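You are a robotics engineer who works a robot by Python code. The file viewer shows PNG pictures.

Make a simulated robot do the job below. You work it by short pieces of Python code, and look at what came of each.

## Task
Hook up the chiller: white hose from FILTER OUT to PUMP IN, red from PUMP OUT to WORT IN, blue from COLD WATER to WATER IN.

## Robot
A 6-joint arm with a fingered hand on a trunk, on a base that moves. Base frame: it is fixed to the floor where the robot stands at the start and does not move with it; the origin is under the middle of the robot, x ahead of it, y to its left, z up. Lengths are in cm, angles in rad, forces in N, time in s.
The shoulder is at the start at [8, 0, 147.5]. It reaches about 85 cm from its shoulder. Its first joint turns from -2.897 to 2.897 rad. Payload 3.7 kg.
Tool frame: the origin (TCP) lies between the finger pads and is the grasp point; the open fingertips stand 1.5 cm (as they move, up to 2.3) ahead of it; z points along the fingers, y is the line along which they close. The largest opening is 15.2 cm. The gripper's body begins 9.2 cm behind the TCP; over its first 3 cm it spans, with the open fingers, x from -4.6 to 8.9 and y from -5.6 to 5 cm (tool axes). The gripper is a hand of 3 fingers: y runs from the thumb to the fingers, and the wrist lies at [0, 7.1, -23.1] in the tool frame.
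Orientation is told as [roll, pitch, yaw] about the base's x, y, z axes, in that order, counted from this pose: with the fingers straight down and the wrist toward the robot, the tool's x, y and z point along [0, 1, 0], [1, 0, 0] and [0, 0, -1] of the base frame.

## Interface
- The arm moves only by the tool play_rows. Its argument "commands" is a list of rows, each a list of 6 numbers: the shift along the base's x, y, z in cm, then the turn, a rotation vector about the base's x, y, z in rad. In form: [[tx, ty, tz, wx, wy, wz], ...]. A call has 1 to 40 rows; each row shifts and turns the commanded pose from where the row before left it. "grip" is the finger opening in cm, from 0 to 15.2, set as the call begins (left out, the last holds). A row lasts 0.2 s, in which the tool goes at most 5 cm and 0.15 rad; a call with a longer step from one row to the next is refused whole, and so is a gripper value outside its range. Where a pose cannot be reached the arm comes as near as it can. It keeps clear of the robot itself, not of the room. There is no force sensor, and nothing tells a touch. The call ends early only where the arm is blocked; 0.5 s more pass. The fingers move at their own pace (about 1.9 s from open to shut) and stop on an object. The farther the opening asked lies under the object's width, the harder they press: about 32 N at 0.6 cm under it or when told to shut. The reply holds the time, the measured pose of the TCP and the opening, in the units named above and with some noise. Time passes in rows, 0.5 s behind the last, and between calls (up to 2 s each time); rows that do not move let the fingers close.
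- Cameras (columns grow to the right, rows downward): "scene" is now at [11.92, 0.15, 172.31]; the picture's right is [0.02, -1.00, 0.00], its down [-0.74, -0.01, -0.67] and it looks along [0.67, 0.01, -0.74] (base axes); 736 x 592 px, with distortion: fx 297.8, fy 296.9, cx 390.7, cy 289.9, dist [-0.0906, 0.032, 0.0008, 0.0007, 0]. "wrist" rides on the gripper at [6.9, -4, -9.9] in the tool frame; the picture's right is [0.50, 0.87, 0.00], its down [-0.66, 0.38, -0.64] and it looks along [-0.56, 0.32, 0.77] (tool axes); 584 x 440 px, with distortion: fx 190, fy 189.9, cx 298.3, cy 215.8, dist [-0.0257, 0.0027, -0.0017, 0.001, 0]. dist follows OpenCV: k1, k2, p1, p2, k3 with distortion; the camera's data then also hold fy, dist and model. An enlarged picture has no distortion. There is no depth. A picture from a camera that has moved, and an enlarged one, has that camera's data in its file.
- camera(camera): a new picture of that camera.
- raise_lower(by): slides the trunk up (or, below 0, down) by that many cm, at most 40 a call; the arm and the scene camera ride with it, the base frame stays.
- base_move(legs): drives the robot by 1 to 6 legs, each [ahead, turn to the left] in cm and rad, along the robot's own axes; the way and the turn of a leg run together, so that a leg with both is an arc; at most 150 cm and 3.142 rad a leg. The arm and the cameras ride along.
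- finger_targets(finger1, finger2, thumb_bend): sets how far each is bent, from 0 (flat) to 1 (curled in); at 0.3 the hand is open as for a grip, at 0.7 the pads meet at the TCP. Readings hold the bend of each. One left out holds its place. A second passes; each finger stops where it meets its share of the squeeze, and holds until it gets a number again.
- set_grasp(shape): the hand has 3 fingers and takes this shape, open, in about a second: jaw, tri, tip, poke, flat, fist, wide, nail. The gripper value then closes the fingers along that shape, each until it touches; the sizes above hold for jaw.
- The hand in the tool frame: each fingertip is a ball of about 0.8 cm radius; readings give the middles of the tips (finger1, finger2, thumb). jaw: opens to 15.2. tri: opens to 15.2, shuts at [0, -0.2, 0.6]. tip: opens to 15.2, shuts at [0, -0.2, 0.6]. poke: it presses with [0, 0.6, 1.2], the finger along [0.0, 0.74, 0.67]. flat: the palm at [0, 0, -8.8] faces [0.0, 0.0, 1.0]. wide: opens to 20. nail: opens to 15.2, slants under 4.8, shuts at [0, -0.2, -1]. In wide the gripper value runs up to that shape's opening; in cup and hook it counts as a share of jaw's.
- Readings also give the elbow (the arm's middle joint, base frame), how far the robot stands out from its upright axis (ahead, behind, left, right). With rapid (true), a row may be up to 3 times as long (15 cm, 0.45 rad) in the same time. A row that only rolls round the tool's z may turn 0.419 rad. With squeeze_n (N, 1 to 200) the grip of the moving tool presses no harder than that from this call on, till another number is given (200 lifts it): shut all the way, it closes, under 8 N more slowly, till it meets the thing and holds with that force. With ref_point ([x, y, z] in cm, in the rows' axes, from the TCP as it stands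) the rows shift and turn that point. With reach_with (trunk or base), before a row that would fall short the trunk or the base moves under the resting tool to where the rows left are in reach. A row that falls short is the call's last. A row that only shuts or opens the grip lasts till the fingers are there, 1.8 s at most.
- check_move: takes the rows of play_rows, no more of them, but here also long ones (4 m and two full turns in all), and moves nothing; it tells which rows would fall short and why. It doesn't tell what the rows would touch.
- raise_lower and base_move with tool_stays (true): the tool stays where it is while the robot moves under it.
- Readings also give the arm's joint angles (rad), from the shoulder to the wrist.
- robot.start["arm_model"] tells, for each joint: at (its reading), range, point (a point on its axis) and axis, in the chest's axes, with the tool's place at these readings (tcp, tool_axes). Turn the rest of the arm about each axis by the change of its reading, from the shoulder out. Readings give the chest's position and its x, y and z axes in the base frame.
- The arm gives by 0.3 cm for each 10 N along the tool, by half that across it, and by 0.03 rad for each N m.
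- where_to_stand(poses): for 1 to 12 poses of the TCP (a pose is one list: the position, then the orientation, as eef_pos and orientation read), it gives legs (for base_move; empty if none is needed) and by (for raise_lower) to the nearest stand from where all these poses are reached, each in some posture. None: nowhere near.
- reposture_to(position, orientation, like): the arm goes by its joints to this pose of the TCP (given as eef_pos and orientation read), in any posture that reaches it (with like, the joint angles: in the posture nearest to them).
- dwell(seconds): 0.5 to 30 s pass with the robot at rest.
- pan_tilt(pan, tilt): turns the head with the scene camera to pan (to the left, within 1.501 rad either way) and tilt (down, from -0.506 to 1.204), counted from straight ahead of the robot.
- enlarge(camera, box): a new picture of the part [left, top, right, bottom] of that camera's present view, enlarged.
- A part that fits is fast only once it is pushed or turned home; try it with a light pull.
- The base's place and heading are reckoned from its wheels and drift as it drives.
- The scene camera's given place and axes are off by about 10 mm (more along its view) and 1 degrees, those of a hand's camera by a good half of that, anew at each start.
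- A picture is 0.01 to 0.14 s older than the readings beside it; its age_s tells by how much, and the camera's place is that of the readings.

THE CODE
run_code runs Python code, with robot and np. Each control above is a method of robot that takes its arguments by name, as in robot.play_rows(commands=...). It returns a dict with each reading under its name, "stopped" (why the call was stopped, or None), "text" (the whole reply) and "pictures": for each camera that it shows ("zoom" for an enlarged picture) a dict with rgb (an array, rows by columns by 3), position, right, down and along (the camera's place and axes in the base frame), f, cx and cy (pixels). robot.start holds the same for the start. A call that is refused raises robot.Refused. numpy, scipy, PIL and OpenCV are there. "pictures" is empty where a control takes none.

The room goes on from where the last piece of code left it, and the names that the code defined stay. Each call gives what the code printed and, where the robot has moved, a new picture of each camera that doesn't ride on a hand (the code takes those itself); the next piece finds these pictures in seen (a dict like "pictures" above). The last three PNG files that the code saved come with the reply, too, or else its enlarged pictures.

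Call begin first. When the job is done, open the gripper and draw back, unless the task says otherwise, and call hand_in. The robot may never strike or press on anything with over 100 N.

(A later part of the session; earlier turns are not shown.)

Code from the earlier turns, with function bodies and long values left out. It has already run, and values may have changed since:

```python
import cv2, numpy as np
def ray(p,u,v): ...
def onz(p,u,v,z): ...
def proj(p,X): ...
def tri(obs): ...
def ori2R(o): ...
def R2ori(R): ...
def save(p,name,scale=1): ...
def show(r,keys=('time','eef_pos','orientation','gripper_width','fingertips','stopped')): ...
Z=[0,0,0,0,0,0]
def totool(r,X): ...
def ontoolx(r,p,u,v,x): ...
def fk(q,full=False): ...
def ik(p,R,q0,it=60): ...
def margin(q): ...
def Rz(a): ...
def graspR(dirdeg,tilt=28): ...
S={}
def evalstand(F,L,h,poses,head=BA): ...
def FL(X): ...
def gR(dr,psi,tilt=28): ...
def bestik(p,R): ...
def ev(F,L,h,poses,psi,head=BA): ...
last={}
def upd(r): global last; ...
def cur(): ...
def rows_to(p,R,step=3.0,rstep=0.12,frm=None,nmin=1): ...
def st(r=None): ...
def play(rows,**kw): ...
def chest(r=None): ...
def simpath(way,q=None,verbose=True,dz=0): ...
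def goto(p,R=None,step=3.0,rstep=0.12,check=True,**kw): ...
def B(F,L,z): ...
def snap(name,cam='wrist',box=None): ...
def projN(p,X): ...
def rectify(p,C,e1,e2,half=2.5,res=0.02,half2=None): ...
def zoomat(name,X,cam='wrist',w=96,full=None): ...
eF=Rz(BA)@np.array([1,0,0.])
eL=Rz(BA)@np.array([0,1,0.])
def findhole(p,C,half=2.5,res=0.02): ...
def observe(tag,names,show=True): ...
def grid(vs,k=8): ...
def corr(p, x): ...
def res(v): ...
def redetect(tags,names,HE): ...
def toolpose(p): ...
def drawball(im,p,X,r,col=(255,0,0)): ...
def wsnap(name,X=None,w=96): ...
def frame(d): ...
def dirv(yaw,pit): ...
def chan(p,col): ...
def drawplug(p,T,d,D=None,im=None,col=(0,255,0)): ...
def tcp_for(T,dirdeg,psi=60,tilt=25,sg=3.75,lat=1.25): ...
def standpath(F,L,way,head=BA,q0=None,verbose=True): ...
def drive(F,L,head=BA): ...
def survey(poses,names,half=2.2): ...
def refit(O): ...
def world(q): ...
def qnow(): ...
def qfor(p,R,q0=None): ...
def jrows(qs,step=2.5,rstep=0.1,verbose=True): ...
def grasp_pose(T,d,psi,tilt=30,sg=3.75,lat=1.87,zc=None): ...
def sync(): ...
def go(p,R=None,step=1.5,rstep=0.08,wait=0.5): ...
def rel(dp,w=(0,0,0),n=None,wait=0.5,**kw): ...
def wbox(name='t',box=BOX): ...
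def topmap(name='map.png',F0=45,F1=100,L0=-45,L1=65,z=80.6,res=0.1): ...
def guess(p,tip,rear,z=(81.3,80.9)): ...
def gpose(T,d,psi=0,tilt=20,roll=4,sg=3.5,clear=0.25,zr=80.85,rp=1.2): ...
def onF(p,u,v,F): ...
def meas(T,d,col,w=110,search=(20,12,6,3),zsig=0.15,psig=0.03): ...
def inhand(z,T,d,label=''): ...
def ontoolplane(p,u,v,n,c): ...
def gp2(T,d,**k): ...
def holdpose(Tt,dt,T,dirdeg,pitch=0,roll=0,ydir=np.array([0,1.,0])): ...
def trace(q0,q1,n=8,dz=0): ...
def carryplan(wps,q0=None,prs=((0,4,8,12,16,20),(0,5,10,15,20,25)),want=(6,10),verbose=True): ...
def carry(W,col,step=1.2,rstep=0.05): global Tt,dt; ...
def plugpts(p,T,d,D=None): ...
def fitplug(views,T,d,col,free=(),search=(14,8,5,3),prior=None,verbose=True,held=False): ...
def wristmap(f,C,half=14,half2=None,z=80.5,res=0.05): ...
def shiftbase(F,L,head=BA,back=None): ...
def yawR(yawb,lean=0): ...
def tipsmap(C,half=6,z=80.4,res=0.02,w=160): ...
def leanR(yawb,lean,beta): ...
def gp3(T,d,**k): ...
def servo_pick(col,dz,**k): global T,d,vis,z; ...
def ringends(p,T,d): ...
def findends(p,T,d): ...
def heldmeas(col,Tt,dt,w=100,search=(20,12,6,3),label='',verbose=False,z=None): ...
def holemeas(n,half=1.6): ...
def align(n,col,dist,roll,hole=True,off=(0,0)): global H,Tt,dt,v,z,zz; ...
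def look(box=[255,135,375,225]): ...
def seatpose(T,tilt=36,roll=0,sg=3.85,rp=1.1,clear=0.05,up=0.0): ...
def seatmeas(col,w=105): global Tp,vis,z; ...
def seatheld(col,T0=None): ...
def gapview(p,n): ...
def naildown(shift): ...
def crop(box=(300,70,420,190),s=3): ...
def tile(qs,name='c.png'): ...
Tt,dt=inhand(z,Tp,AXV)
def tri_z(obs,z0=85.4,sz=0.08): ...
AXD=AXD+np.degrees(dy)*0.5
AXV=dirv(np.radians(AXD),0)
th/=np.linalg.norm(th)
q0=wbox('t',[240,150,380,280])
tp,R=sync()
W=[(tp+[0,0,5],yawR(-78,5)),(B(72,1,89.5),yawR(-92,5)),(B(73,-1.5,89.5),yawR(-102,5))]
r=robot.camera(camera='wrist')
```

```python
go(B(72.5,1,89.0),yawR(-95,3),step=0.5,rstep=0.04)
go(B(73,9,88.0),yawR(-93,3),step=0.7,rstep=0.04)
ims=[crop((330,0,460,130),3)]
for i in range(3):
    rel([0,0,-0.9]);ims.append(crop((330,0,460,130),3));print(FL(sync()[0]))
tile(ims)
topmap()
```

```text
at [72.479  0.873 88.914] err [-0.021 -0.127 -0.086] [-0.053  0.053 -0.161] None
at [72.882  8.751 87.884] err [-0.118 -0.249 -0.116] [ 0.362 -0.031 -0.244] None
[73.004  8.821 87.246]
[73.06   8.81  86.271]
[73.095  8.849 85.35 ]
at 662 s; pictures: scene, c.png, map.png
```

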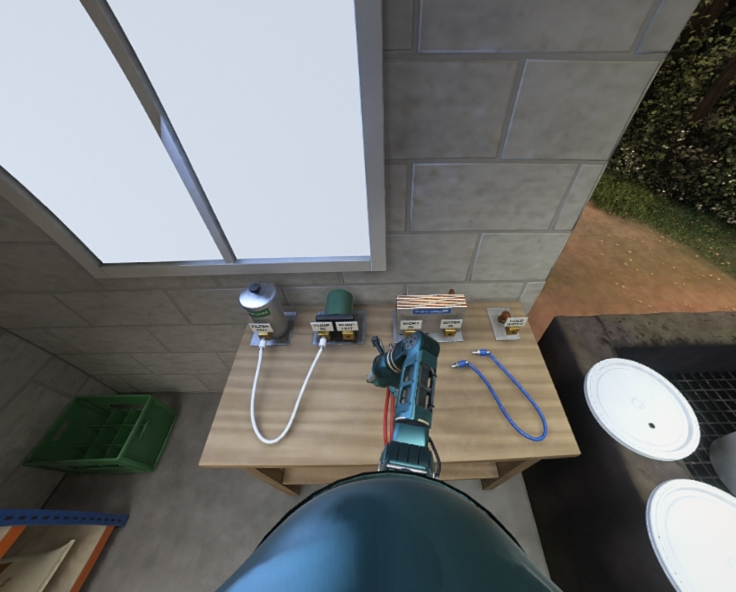

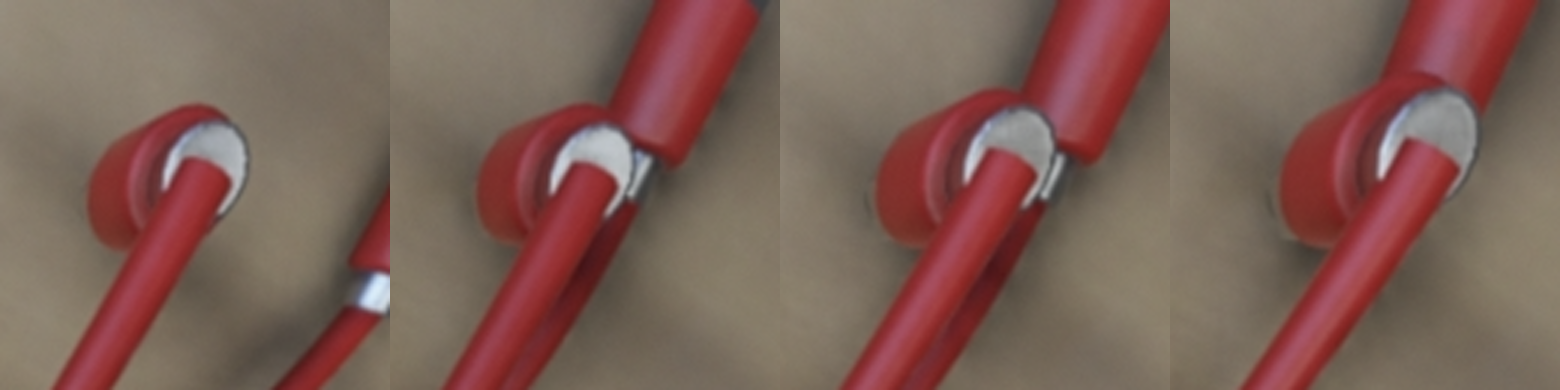

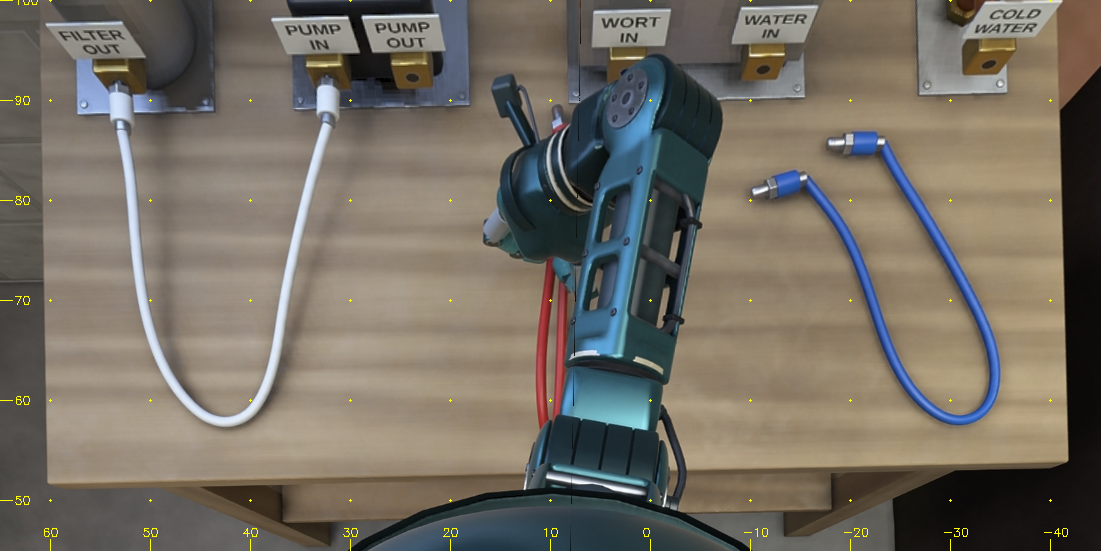

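```python
rel([0,0,3.2])
go(B(73,2,88.3),yawR(-97,3),step=0.6,rstep=0.04)
r=robot.camera(camera='wrist'); save(r['pictures']['wrist'],'w0.png',2)
topmap()
```

```text
at [72.927  2.01  88.508] err [-0.073  0.01   0.208] [-0.205 -0.18  -0.237] None
at 669 s; pictures: scene, w0.png, map.png
```

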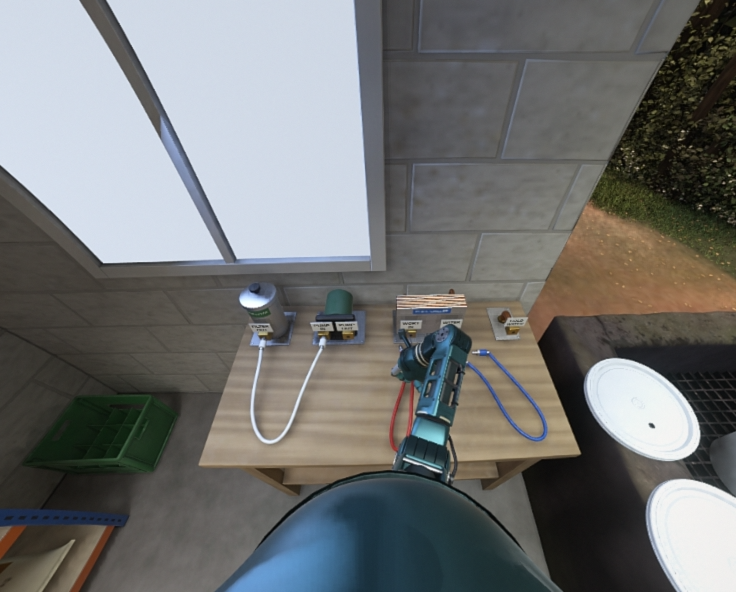

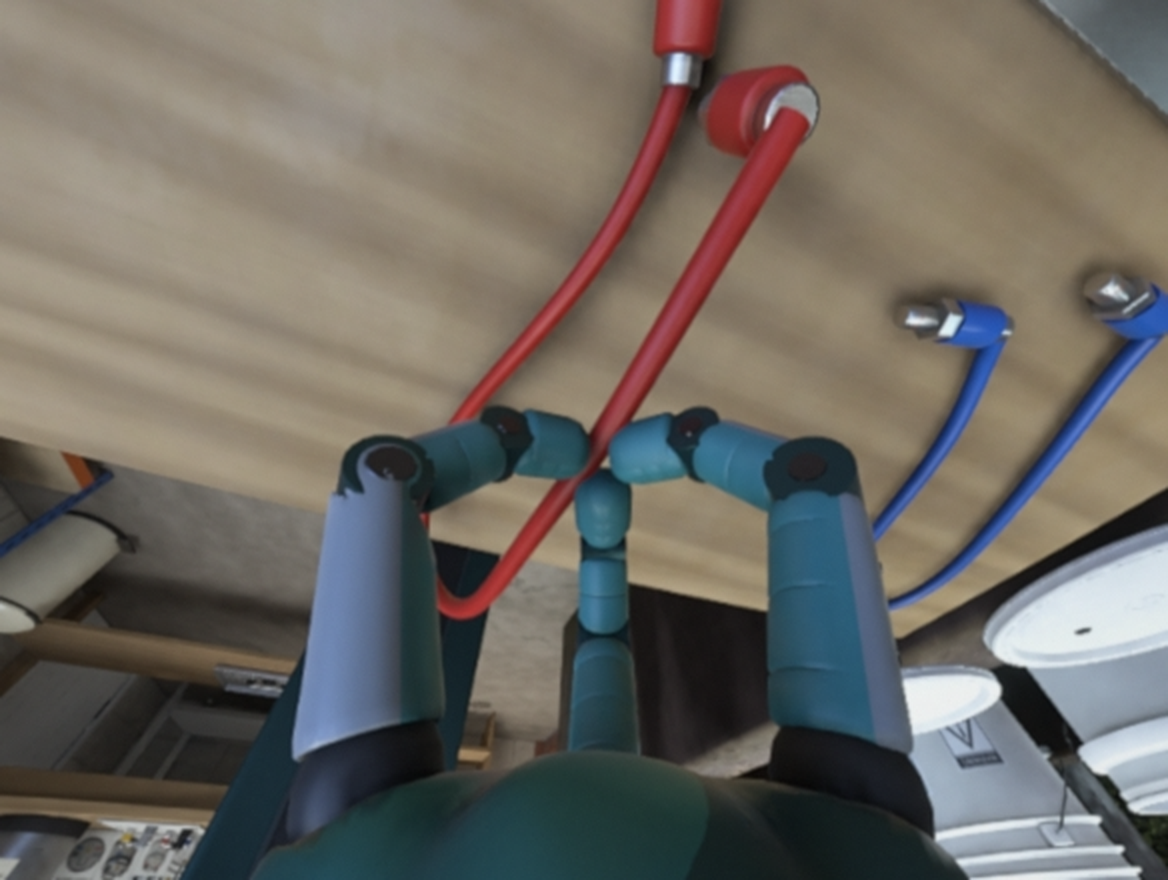

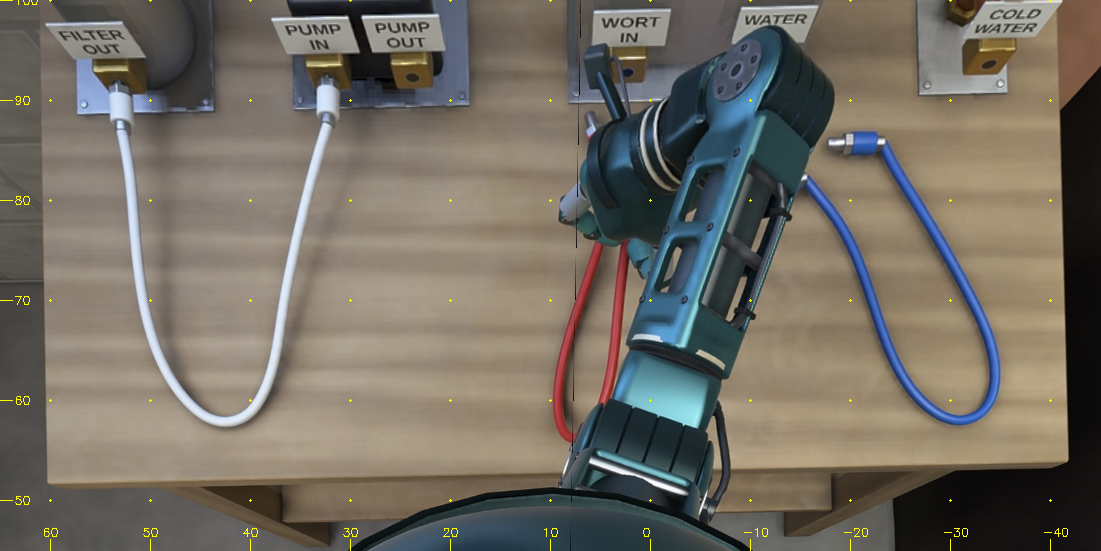

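```python
ims=[]
rel(-1.0*eL+[0,0,-1.2]);rel([0,0,-1.0]);ims.append(crop((250,0,470,220),2));print(FL(sync()[0]))
prev=np.array([0,86.3,0])
for back,zz_ in [(1.5,85.6),(3.0,84.8),(4.3,83.4)]:
    rel(-(back-prev[0])*eF+[0,0,zz_-prev[1]]);prev=np.array([back,zz_])
    ims.append(crop((250,0,470,220),2));print(FL(sync()[0]))
tile(ims);topmap()
```

```text
[72.999  0.943 86.264]
[71.602  0.847 85.45 ]
[70.003  0.903 84.707]
[68.842  0.924 83.213]
at 678 s; pictures: scene, c.png, map.png
```

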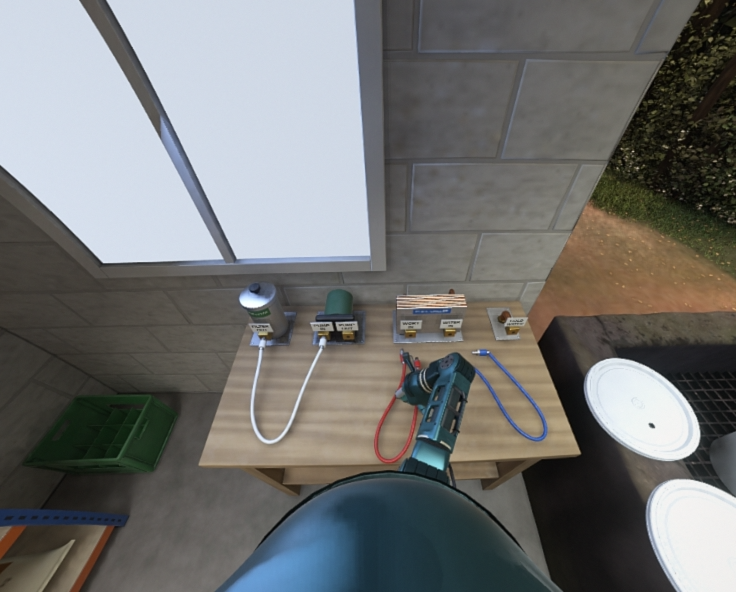

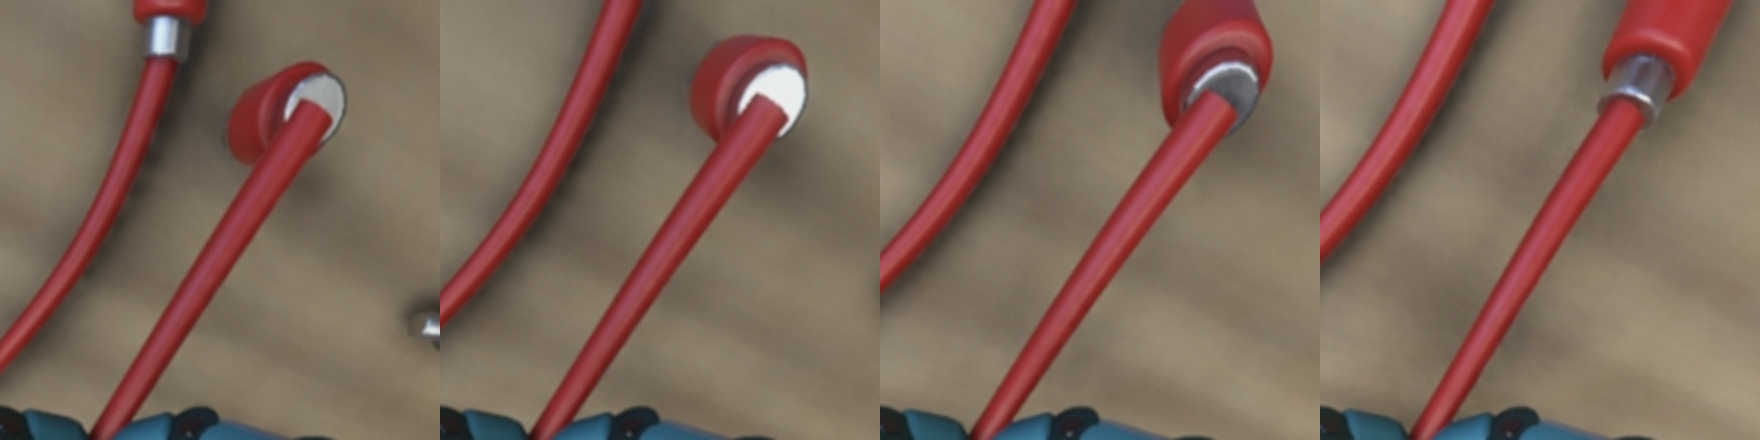

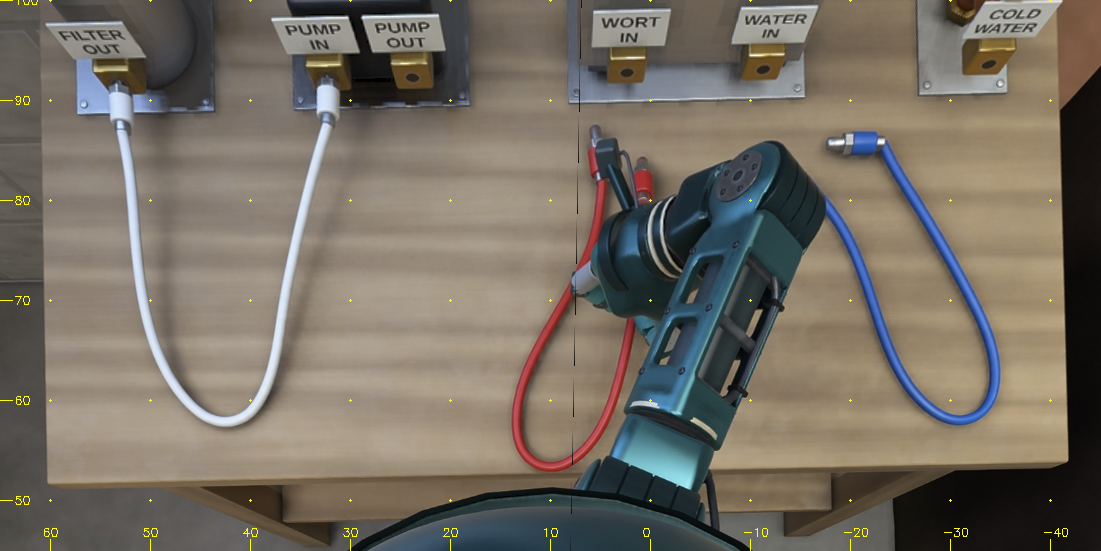

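```python
rel(-1.0*eF+[0,0,-2.2])
tp,R=sync()
go(B(67.5,-2.5,80.8),yawR(-106,3),step=0.4,rstep=0.03)
r=robot.camera(camera='wrist'); save(r['pictures']['wrist'],'w0.png',2)
topmap()
```

```text
at [67.675 -2.533 80.967] err [ 0.175 -0.033  0.167] [-0.149  0.037  0.425] None
at 683 s; pictures: scene, w0.png, map.png
```

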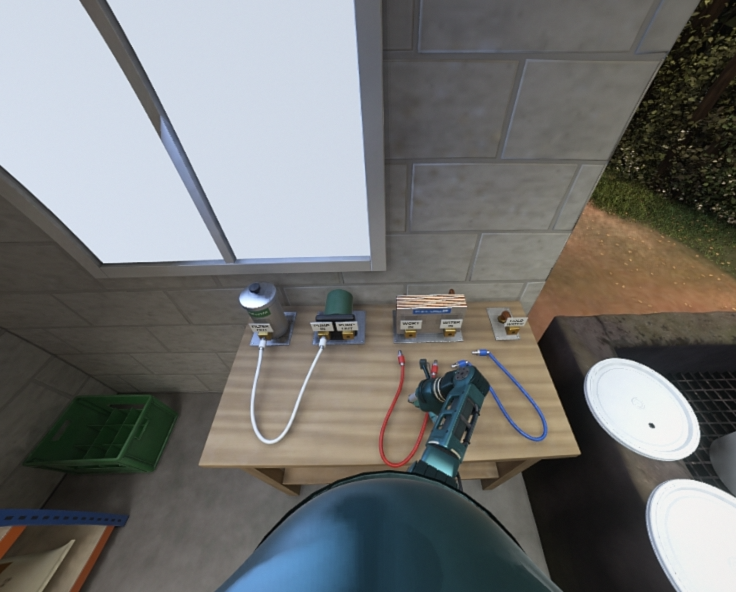

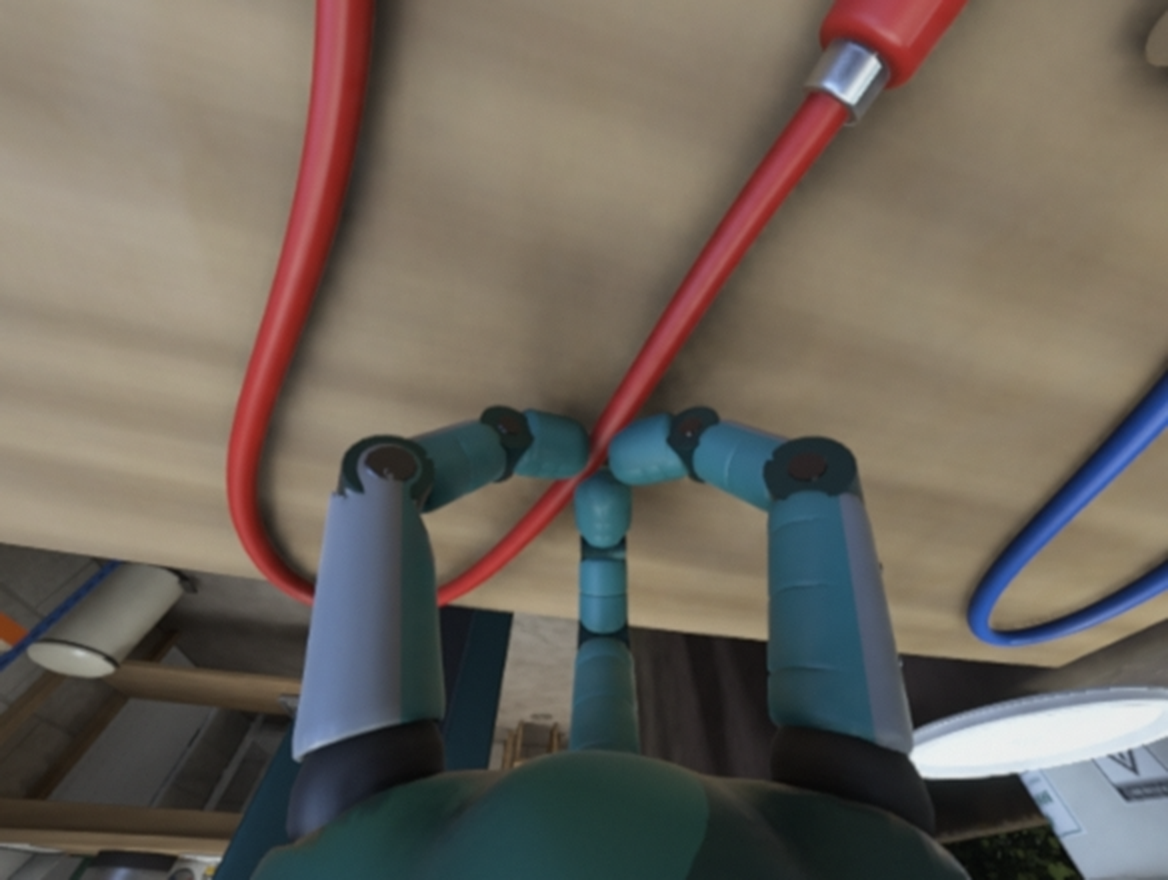

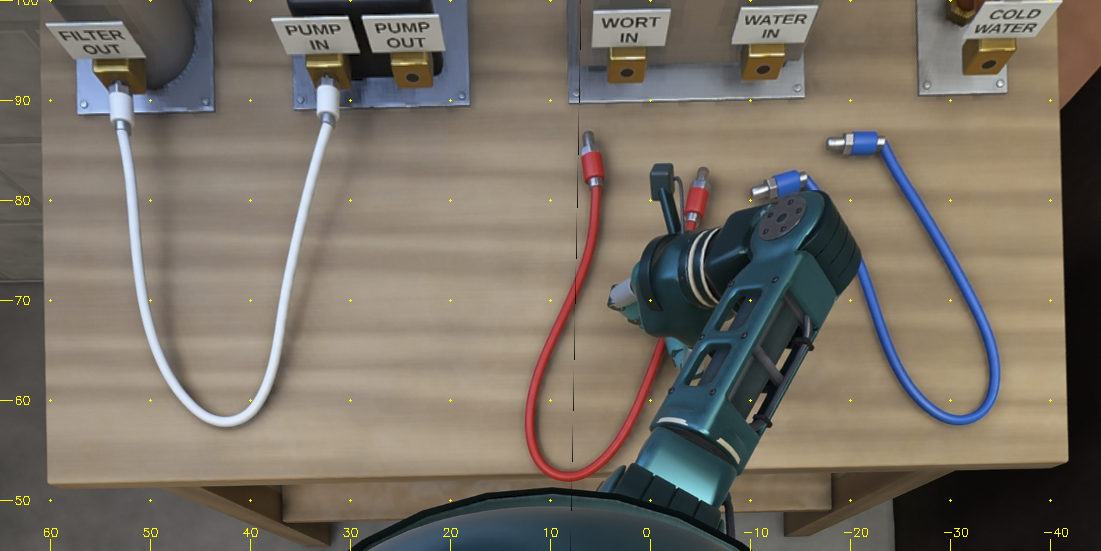

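```python
rel([0,0,-0.55]);upd(robot.dwell(seconds=2))
play([Z]*4,grip=4.2);upd(robot.dwell(seconds=1.5))
rel([0,0,2.0]);rel([0,0,5.0])
upd(robot.dwell(seconds=2))
f=wsnap('f');save(f,'w0.png',2)
topmap()
```

```text
at 695 s; pictures: scene, w0.png, map.png
```

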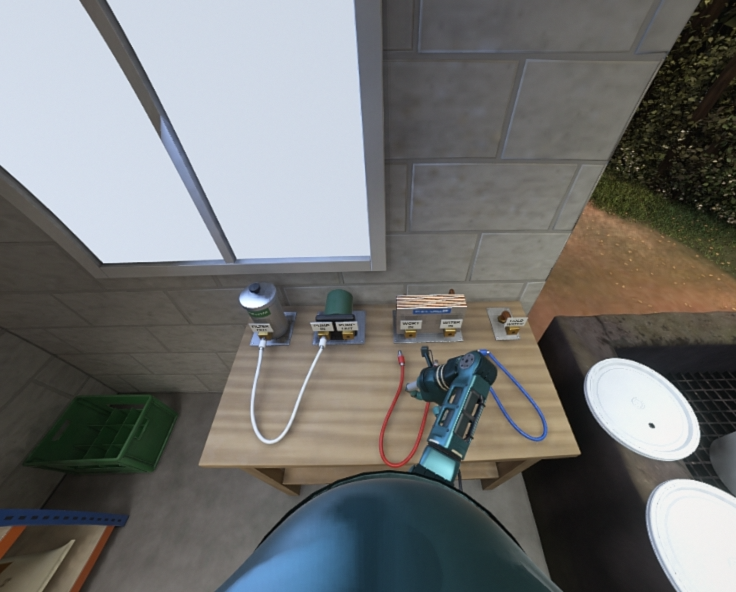

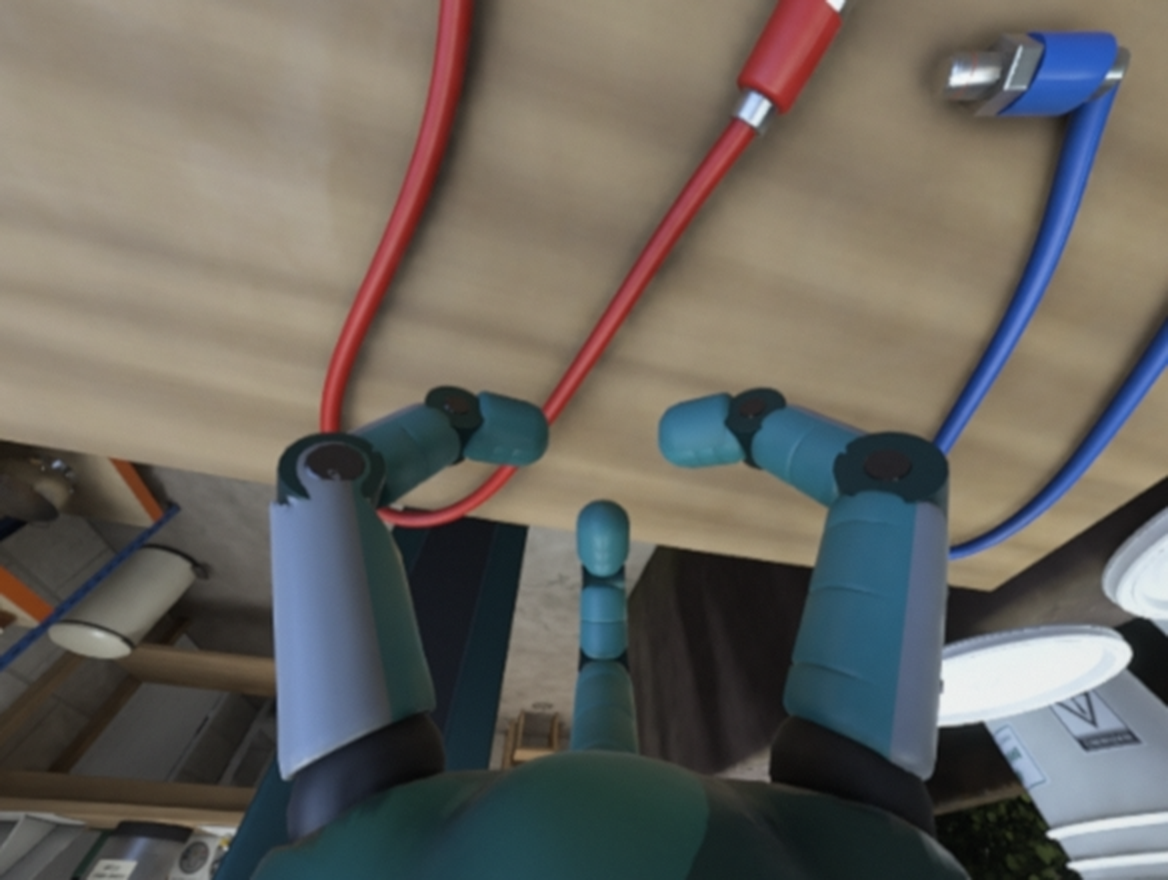

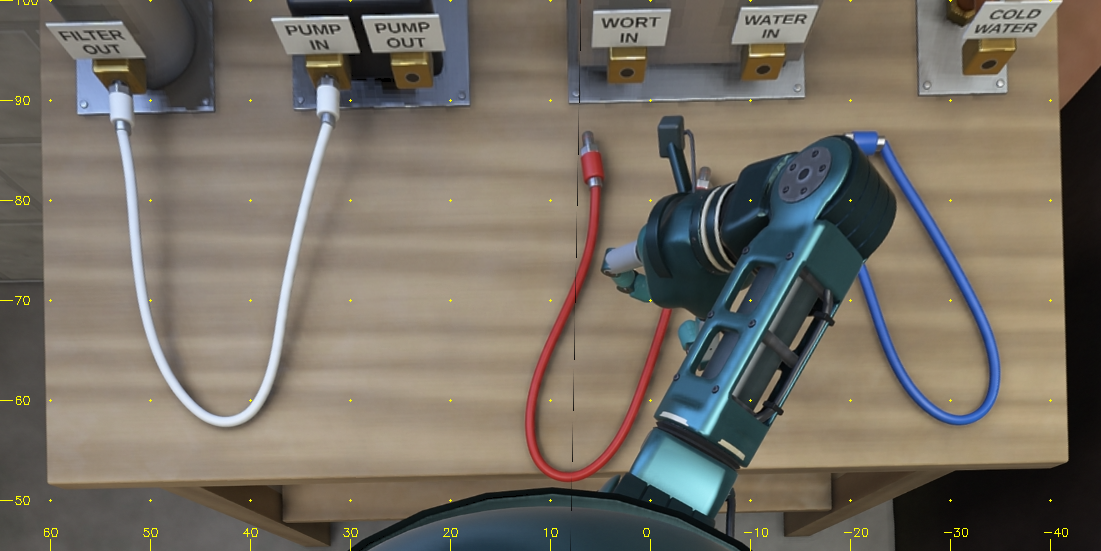

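```python
upd(robot.raise_lower(by=-4,tool_stays=True))
def prep():
    upd(robot.set_grasp(shape='jaw')); play([Z],grip=5,squeeze_n=200); upd(robot.finger_targets(finger1=0.695,finger2=0.695,thumb_bend=0.54));print(last['fingertips'])
    upd(robot.finger_targets(finger1=0.705,finger2=0.705));print(last['fingertips'],last['bend'])
prep()
col='r'
T=B(87.4,5.9,81.3);d=dirv(np.radians(10.5+12),np.radians(4))
pg,Rg=gp3(T,d);print(FL(pg))
simpath([(pg+[0,0,6]-2*eF,Rg),(pg,Rg),holdpose(Tt*0+np.array([3.03,-1.04,2.2]),np.array([0.935,0.048,0.352]),S['PO']-5.5*AXV,AXD,0,8),holdpose(np.array([3.03,-1.04,2.2]),np.array([0.935,0.048,0.352]),S['PO']+2*AXV,AXD,0,8)])
go(pg+[0,0,6]-2*eF,Rg,step=2)
z=wsnap('m',T-2.6*d,150);save(z,'v.png')
```

```text
[[0.85, 0.55, 0.66], [-0.99, 0.47, 0.55], [0.0, -3.74, 0.64]]
[[0.88, 0.37, 0.76], [-0.79, 0.48, 0.75], [0.0, -3.74, 0.64]] [0.69, 0.69, 0.54]
[83.968  3.657 81.872]
   [79.9 18.5 87.9] [ 0.321  0.472  0.     1.211  0.818 -1.726  0.984] minmargin 0.11 sing 1.73 True
   [81.9 18.9 81.9] [ 0.307  0.6    0.     0.75   0.811 -1.486  0.751] minmargin 0.35 sing 1.49 True
   [76.  35.7 86.6] [-0.196  0.378  0.     1.371  0.532 -1.388  1.545] minmargin 0.51 sing 1.39 True
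   [83.4 37.1 86.6] [-0.17   0.656  0.     0.884  0.57  -1.223  1.408] minmargin 0.66 sing 1.22 True
at [81.985  3.688 87.808] err [ 0.017  0.031 -0.064] [ 0.412  0.16  -0.424] None
at 704 s; pictures: scene, v.png
```

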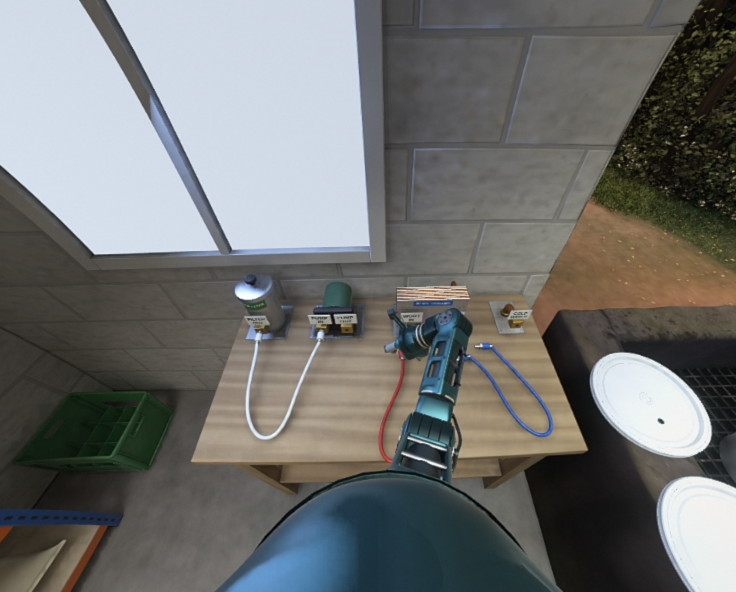

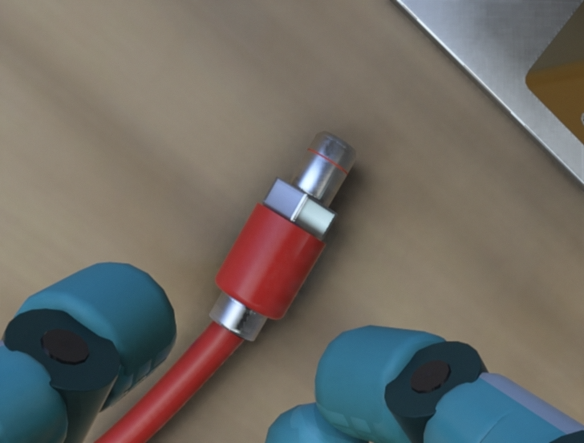

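```python
T,d=guess(z,(337,138),(231,332),z=(81.5,80.8))
T,d,z,vis=meas(T,d,col,w=130,search=(25,12,6,3),zsig=0.3,psig=0.05);inhand(z,T,d);v0=vis
pg,Rg=gp3(T,d,rp=0.95,sg=3.35);go(pg+[0,0,3.5],Rg)
T,d,z,vis=meas(T,d,col,w=120,search=(25,12,6,3),zsig=0.3,psig=0.05);inhand(z,T,d)
tile([v0,vis])
```

```text
guess [87.147  5.838 81.5  ] len 5.72739053579641
tip [87.236  5.631 80.821] yaw 17.89 pitch 0.01 res 0.23 n 79 sd [0.008 0.021 0.045 0.006 0.01 ] {}
 tip in tool [ 2.217 -0.674  8.648] dir [0.912 0.073 0.403]  f1 s=4.32 lat=-1.53 up=6.64 | f2 s=5.84 lat=-1.73 up=5.97 | th s=5.47 lat=2.51 up=6.50 |
at [83.984  3.728 85.402] err [0.086 0.048 0.259] [ 0.02  -0.416  0.449] None
tip [87.227  5.69  81.085] yaw 17.96 pitch -0.13 res 0.05 n 78 sd [0.007 0.018 0.047 0.004 0.009] {}
 tip in tool [ 1.747 -1.428  5.283] dir [0.936 0.007 0.351]  f1 s=2.39 lat=-1.88 up=3.90 | f2 s=3.95 lat=-1.99 up=3.32 | th s=3.28 lat=2.23 up=3.77 |
at 706 s; pictures: scene, c.png
```

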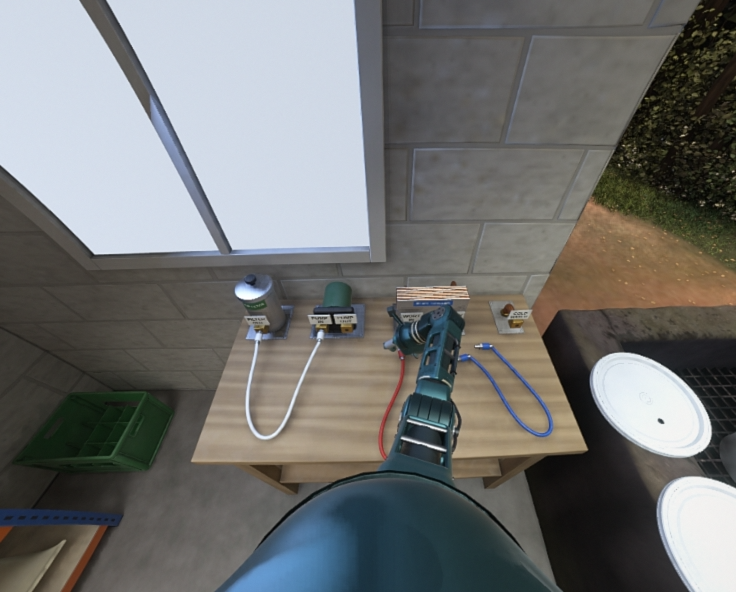

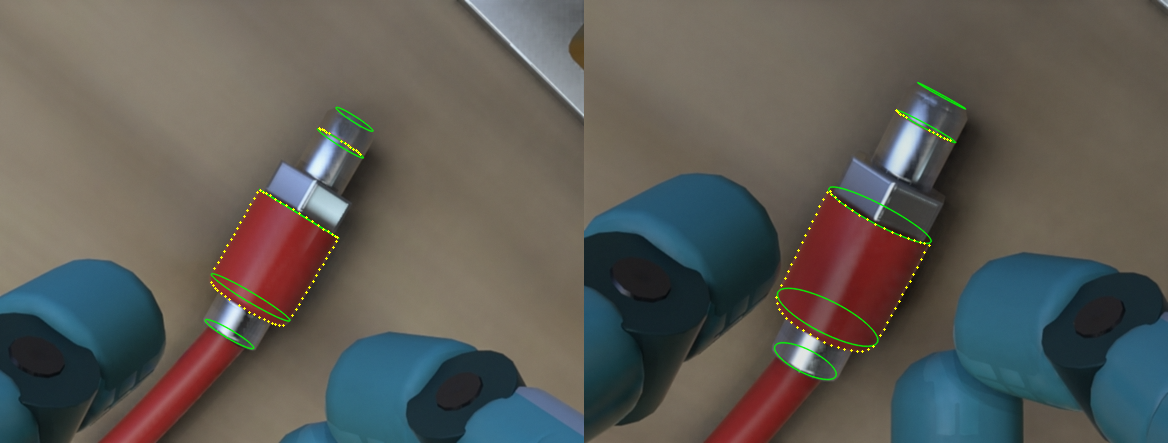

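```python
kk=dict(rp=0.97,sg=3.38,tilt=22)
servo_pick(col,1.8,**kk);servo_pick(col,0.6,**kk);v1=vis;servo_pick(col,-0.05,**kk)
tile([v1,vis]);print(FL(last['eef_pos']))
```

```text
tip [87.18   5.71  81.028] yaw 18.08 pitch -0.11 res 0.18 n 79 sd [0.006 0.014 0.035 0.003 0.007] {}
 tip in tool [ 2.445 -1.47   3.811] dir [ 0.929 -0.003  0.369]  f1 s=2.58 lat=-1.87 up=2.23 | f2 s=4.14 lat=-1.96 up=1.62 | th s=3.44 lat=2.25 up=2.08 |
tip [87.232  5.781 80.945] yaw 18.13 pitch 0.11 res 0.06 n 69 sd [0.005 0.013 0.031 0.003 0.006] {}
 tip in tool [ 2.799 -1.506  2.673] dir [ 0.927 -0.002  0.375]  f1 s=2.50 lat=-1.89 up=1.03 | f2 s=4.05 lat=-1.98 up=0.41 | th s=3.35 lat=2.23 up=0.87 |
tip [87.167  5.633 80.97 ] yaw 17.06 pitch 0.11 res 0.12 n 64 sd [0.005 0.013 0.03  0.003 0.006] {}
 tip in tool [ 3.061 -1.504  2.153] dir [0.926 0.014 0.376]  f1 s=2.52 lat=-1.92 up=0.43 | f2 s=4.05 lat=-1.98 up=0.01 | th s=3.44 lat=2.18 up=0.30 |
[83.763  3.677 81.63 ]
at 710 s; pictures: scene, c.png
```

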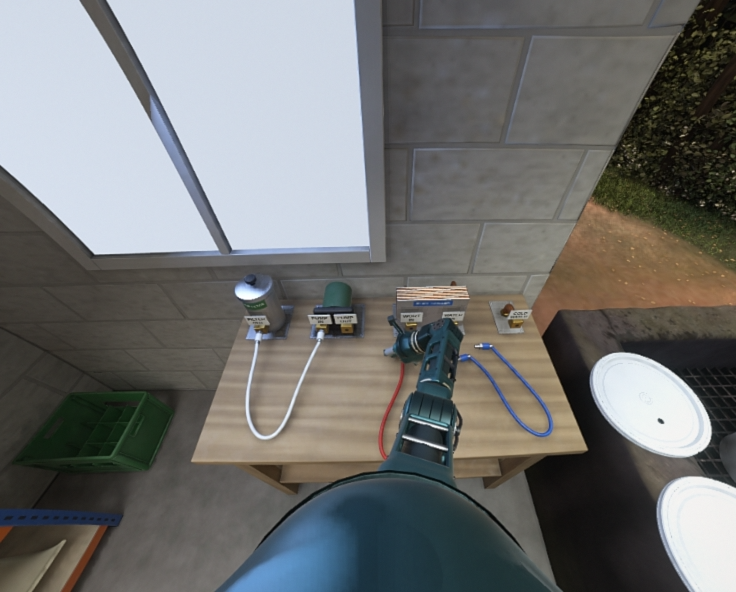

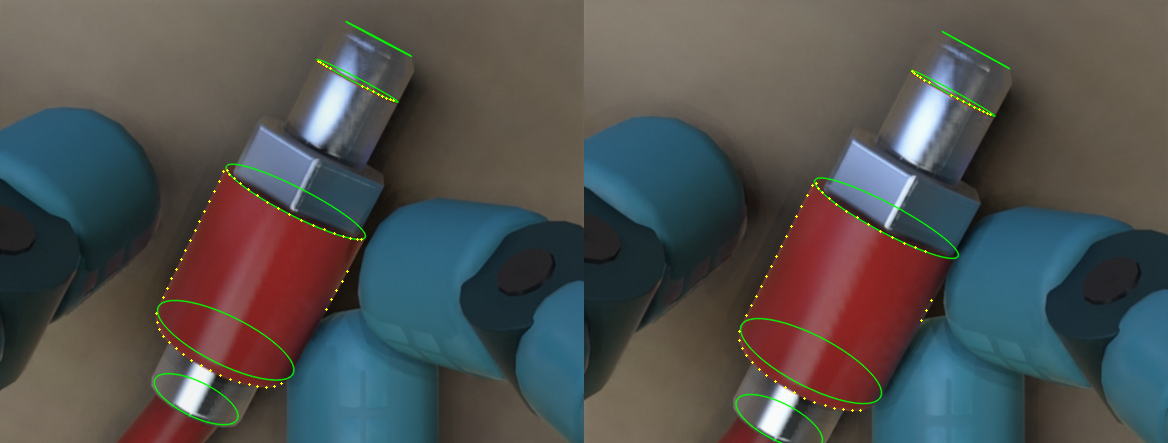

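```python
def grab():
    global Tt,dt,z
    Tt,dt=inhand(z,T,d)
    upd(robot.finger_targets(thumb_bend=0.66));print(last['fingertips'])
    Tt,dt,z,v1=heldmeas(col,Tt+[0.1,0.5,0.05],dt)
    rel([0,0,1.2])
    Tt,dt,z,v2=heldmeas(col,Tt,dt)
    tile([v1,v2])
grab()
```

```text
tip in tool [ 3.061 -1.504  2.153] dir [0.926 0.014 0.376]  f1 s=2.52 lat=-1.92 up=0.43 | f2 s=4.05 lat=-1.98 up=0.01 | th s=3.44 lat=2.18 up=0.30 |
[[0.86, 0.44, 0.61], [-0.86, 0.51, 0.75], [0.05, -2.57, 1.04]]
 tip in tool [ 3.068 -0.95   2.238] dir [0.926 0.061 0.373]  f1 s=2.57 lat=-1.57 up=0.65 | f2 s=4.10 lat=-1.71 up=-0.13 | th s=3.34 lat=1.42 up=0.02 |
 tip in tool [ 3.061 -0.96   2.238] dir [0.928 0.057 0.368]  f1 s=2.56 lat=-1.56 up=0.67 | f2 s=4.21 lat=-1.78 up=0.02 | th s=3.33 lat=1.42 up=0.04 |
at 712 s; pictures: scene, c.png
```

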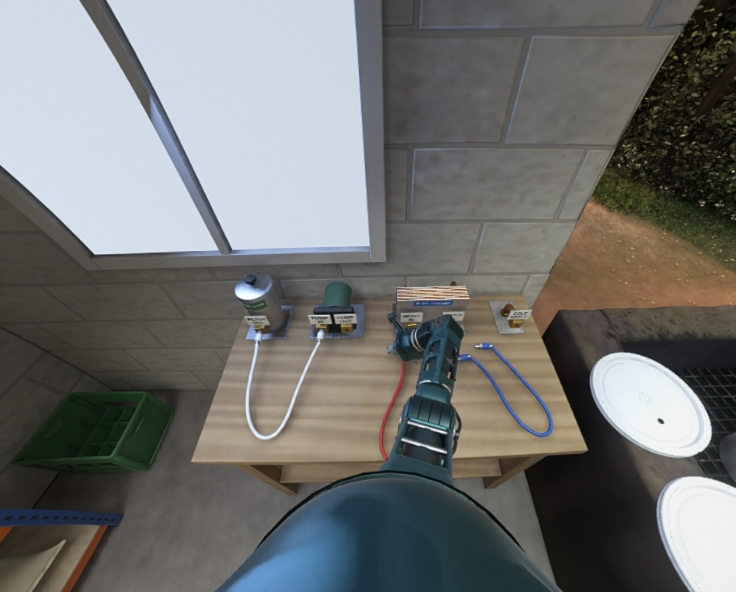

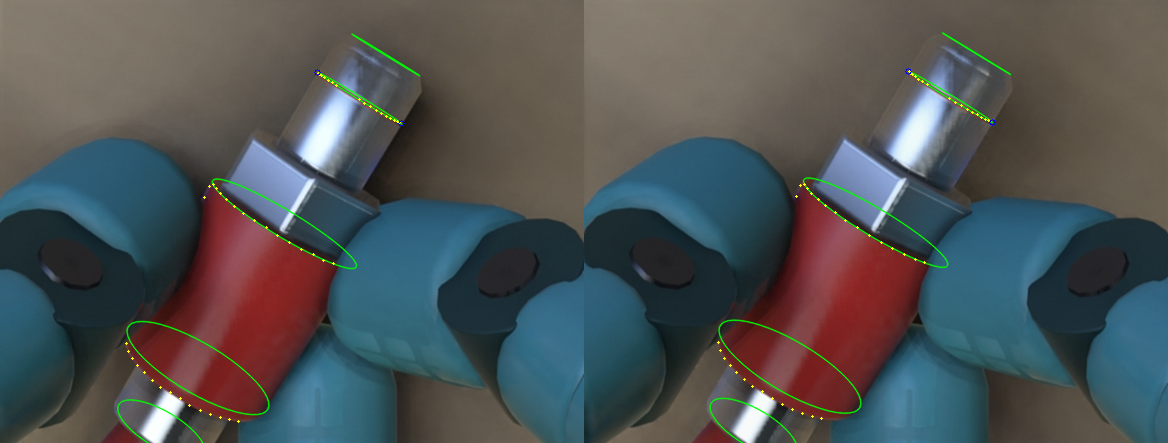

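```python
n='PO'
W=[holdpose(Tt,dt,B(86.5,7,84),AXD+5,0,2),holdpose(Tt,dt,B(86,12,85.4),AXD+3,0,4),holdpose(Tt,dt,B(85.6,17.5,85.4),AXD,0,6),holdpose(Tt,dt,S[n]-5.2*AXV,AXD,0,8)]
simpath(W)
carry(W,col)
r=robot.camera(camera='wrist'); save(r['pictures']['wrist'],'w0.png',2)
topmap()
```

```text
[80.6 20.6 85. ] [ 0.236  0.48   0.     1.116  0.745 -1.573  1.036] minmargin 0.43 sing 1.57 True
   [79.1 25.6 86.4] [ 0.102  0.407  0.     1.303  0.695 -1.542  1.228] minmargin 0.45 sing 1.54 True
   [77.6 31.1 86.5] [-0.059  0.371  0.     1.368  0.613 -1.438  1.409] minmargin 0.52 sing 1.44 True
   [76.3 35.8 86.5] [-0.195  0.376  0.     1.369  0.537 -1.376  1.522] minmargin 0.6 sing 1.38 True
 tip in tool [ 3.07  -0.962  2.225] dir [0.93  0.055 0.364]  f1 s=2.42 lat=-1.61 up=0.62 | f2 s=4.14 lat=-1.63 up=0.05 | th s=3.33 lat=1.43 up=-0.04 |
 tip in tool [ 3.07  -0.959  2.223] dir [0.931 0.053 0.362]  f1 s=2.42 lat=-1.58 up=0.68 | f2 s=4.14 lat=-1.62 up=0.11 | th s=3.32 lat=1.43 up=-0.09 |
 tip in tool [ 3.07  -0.962  2.214] dir [0.932 0.052 0.359]  f1 s=2.41 lat=-1.55 up=0.75 | f2 s=4.14 lat=-1.61 up=0.18 | th s=3.32 lat=1.43 up=-0.14 |
 tip in tool [ 3.071 -0.963  2.21 ] dir [0.933 0.052 0.357]  f1 s=2.41 lat=-1.53 up=0.79 | f2 s=4.14 lat=-1.60 up=0.23 | th s=3.32 lat=1.43 up=-0.18 |
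at 717 s; pictures: scene, v.png, w0.png, map.png
```

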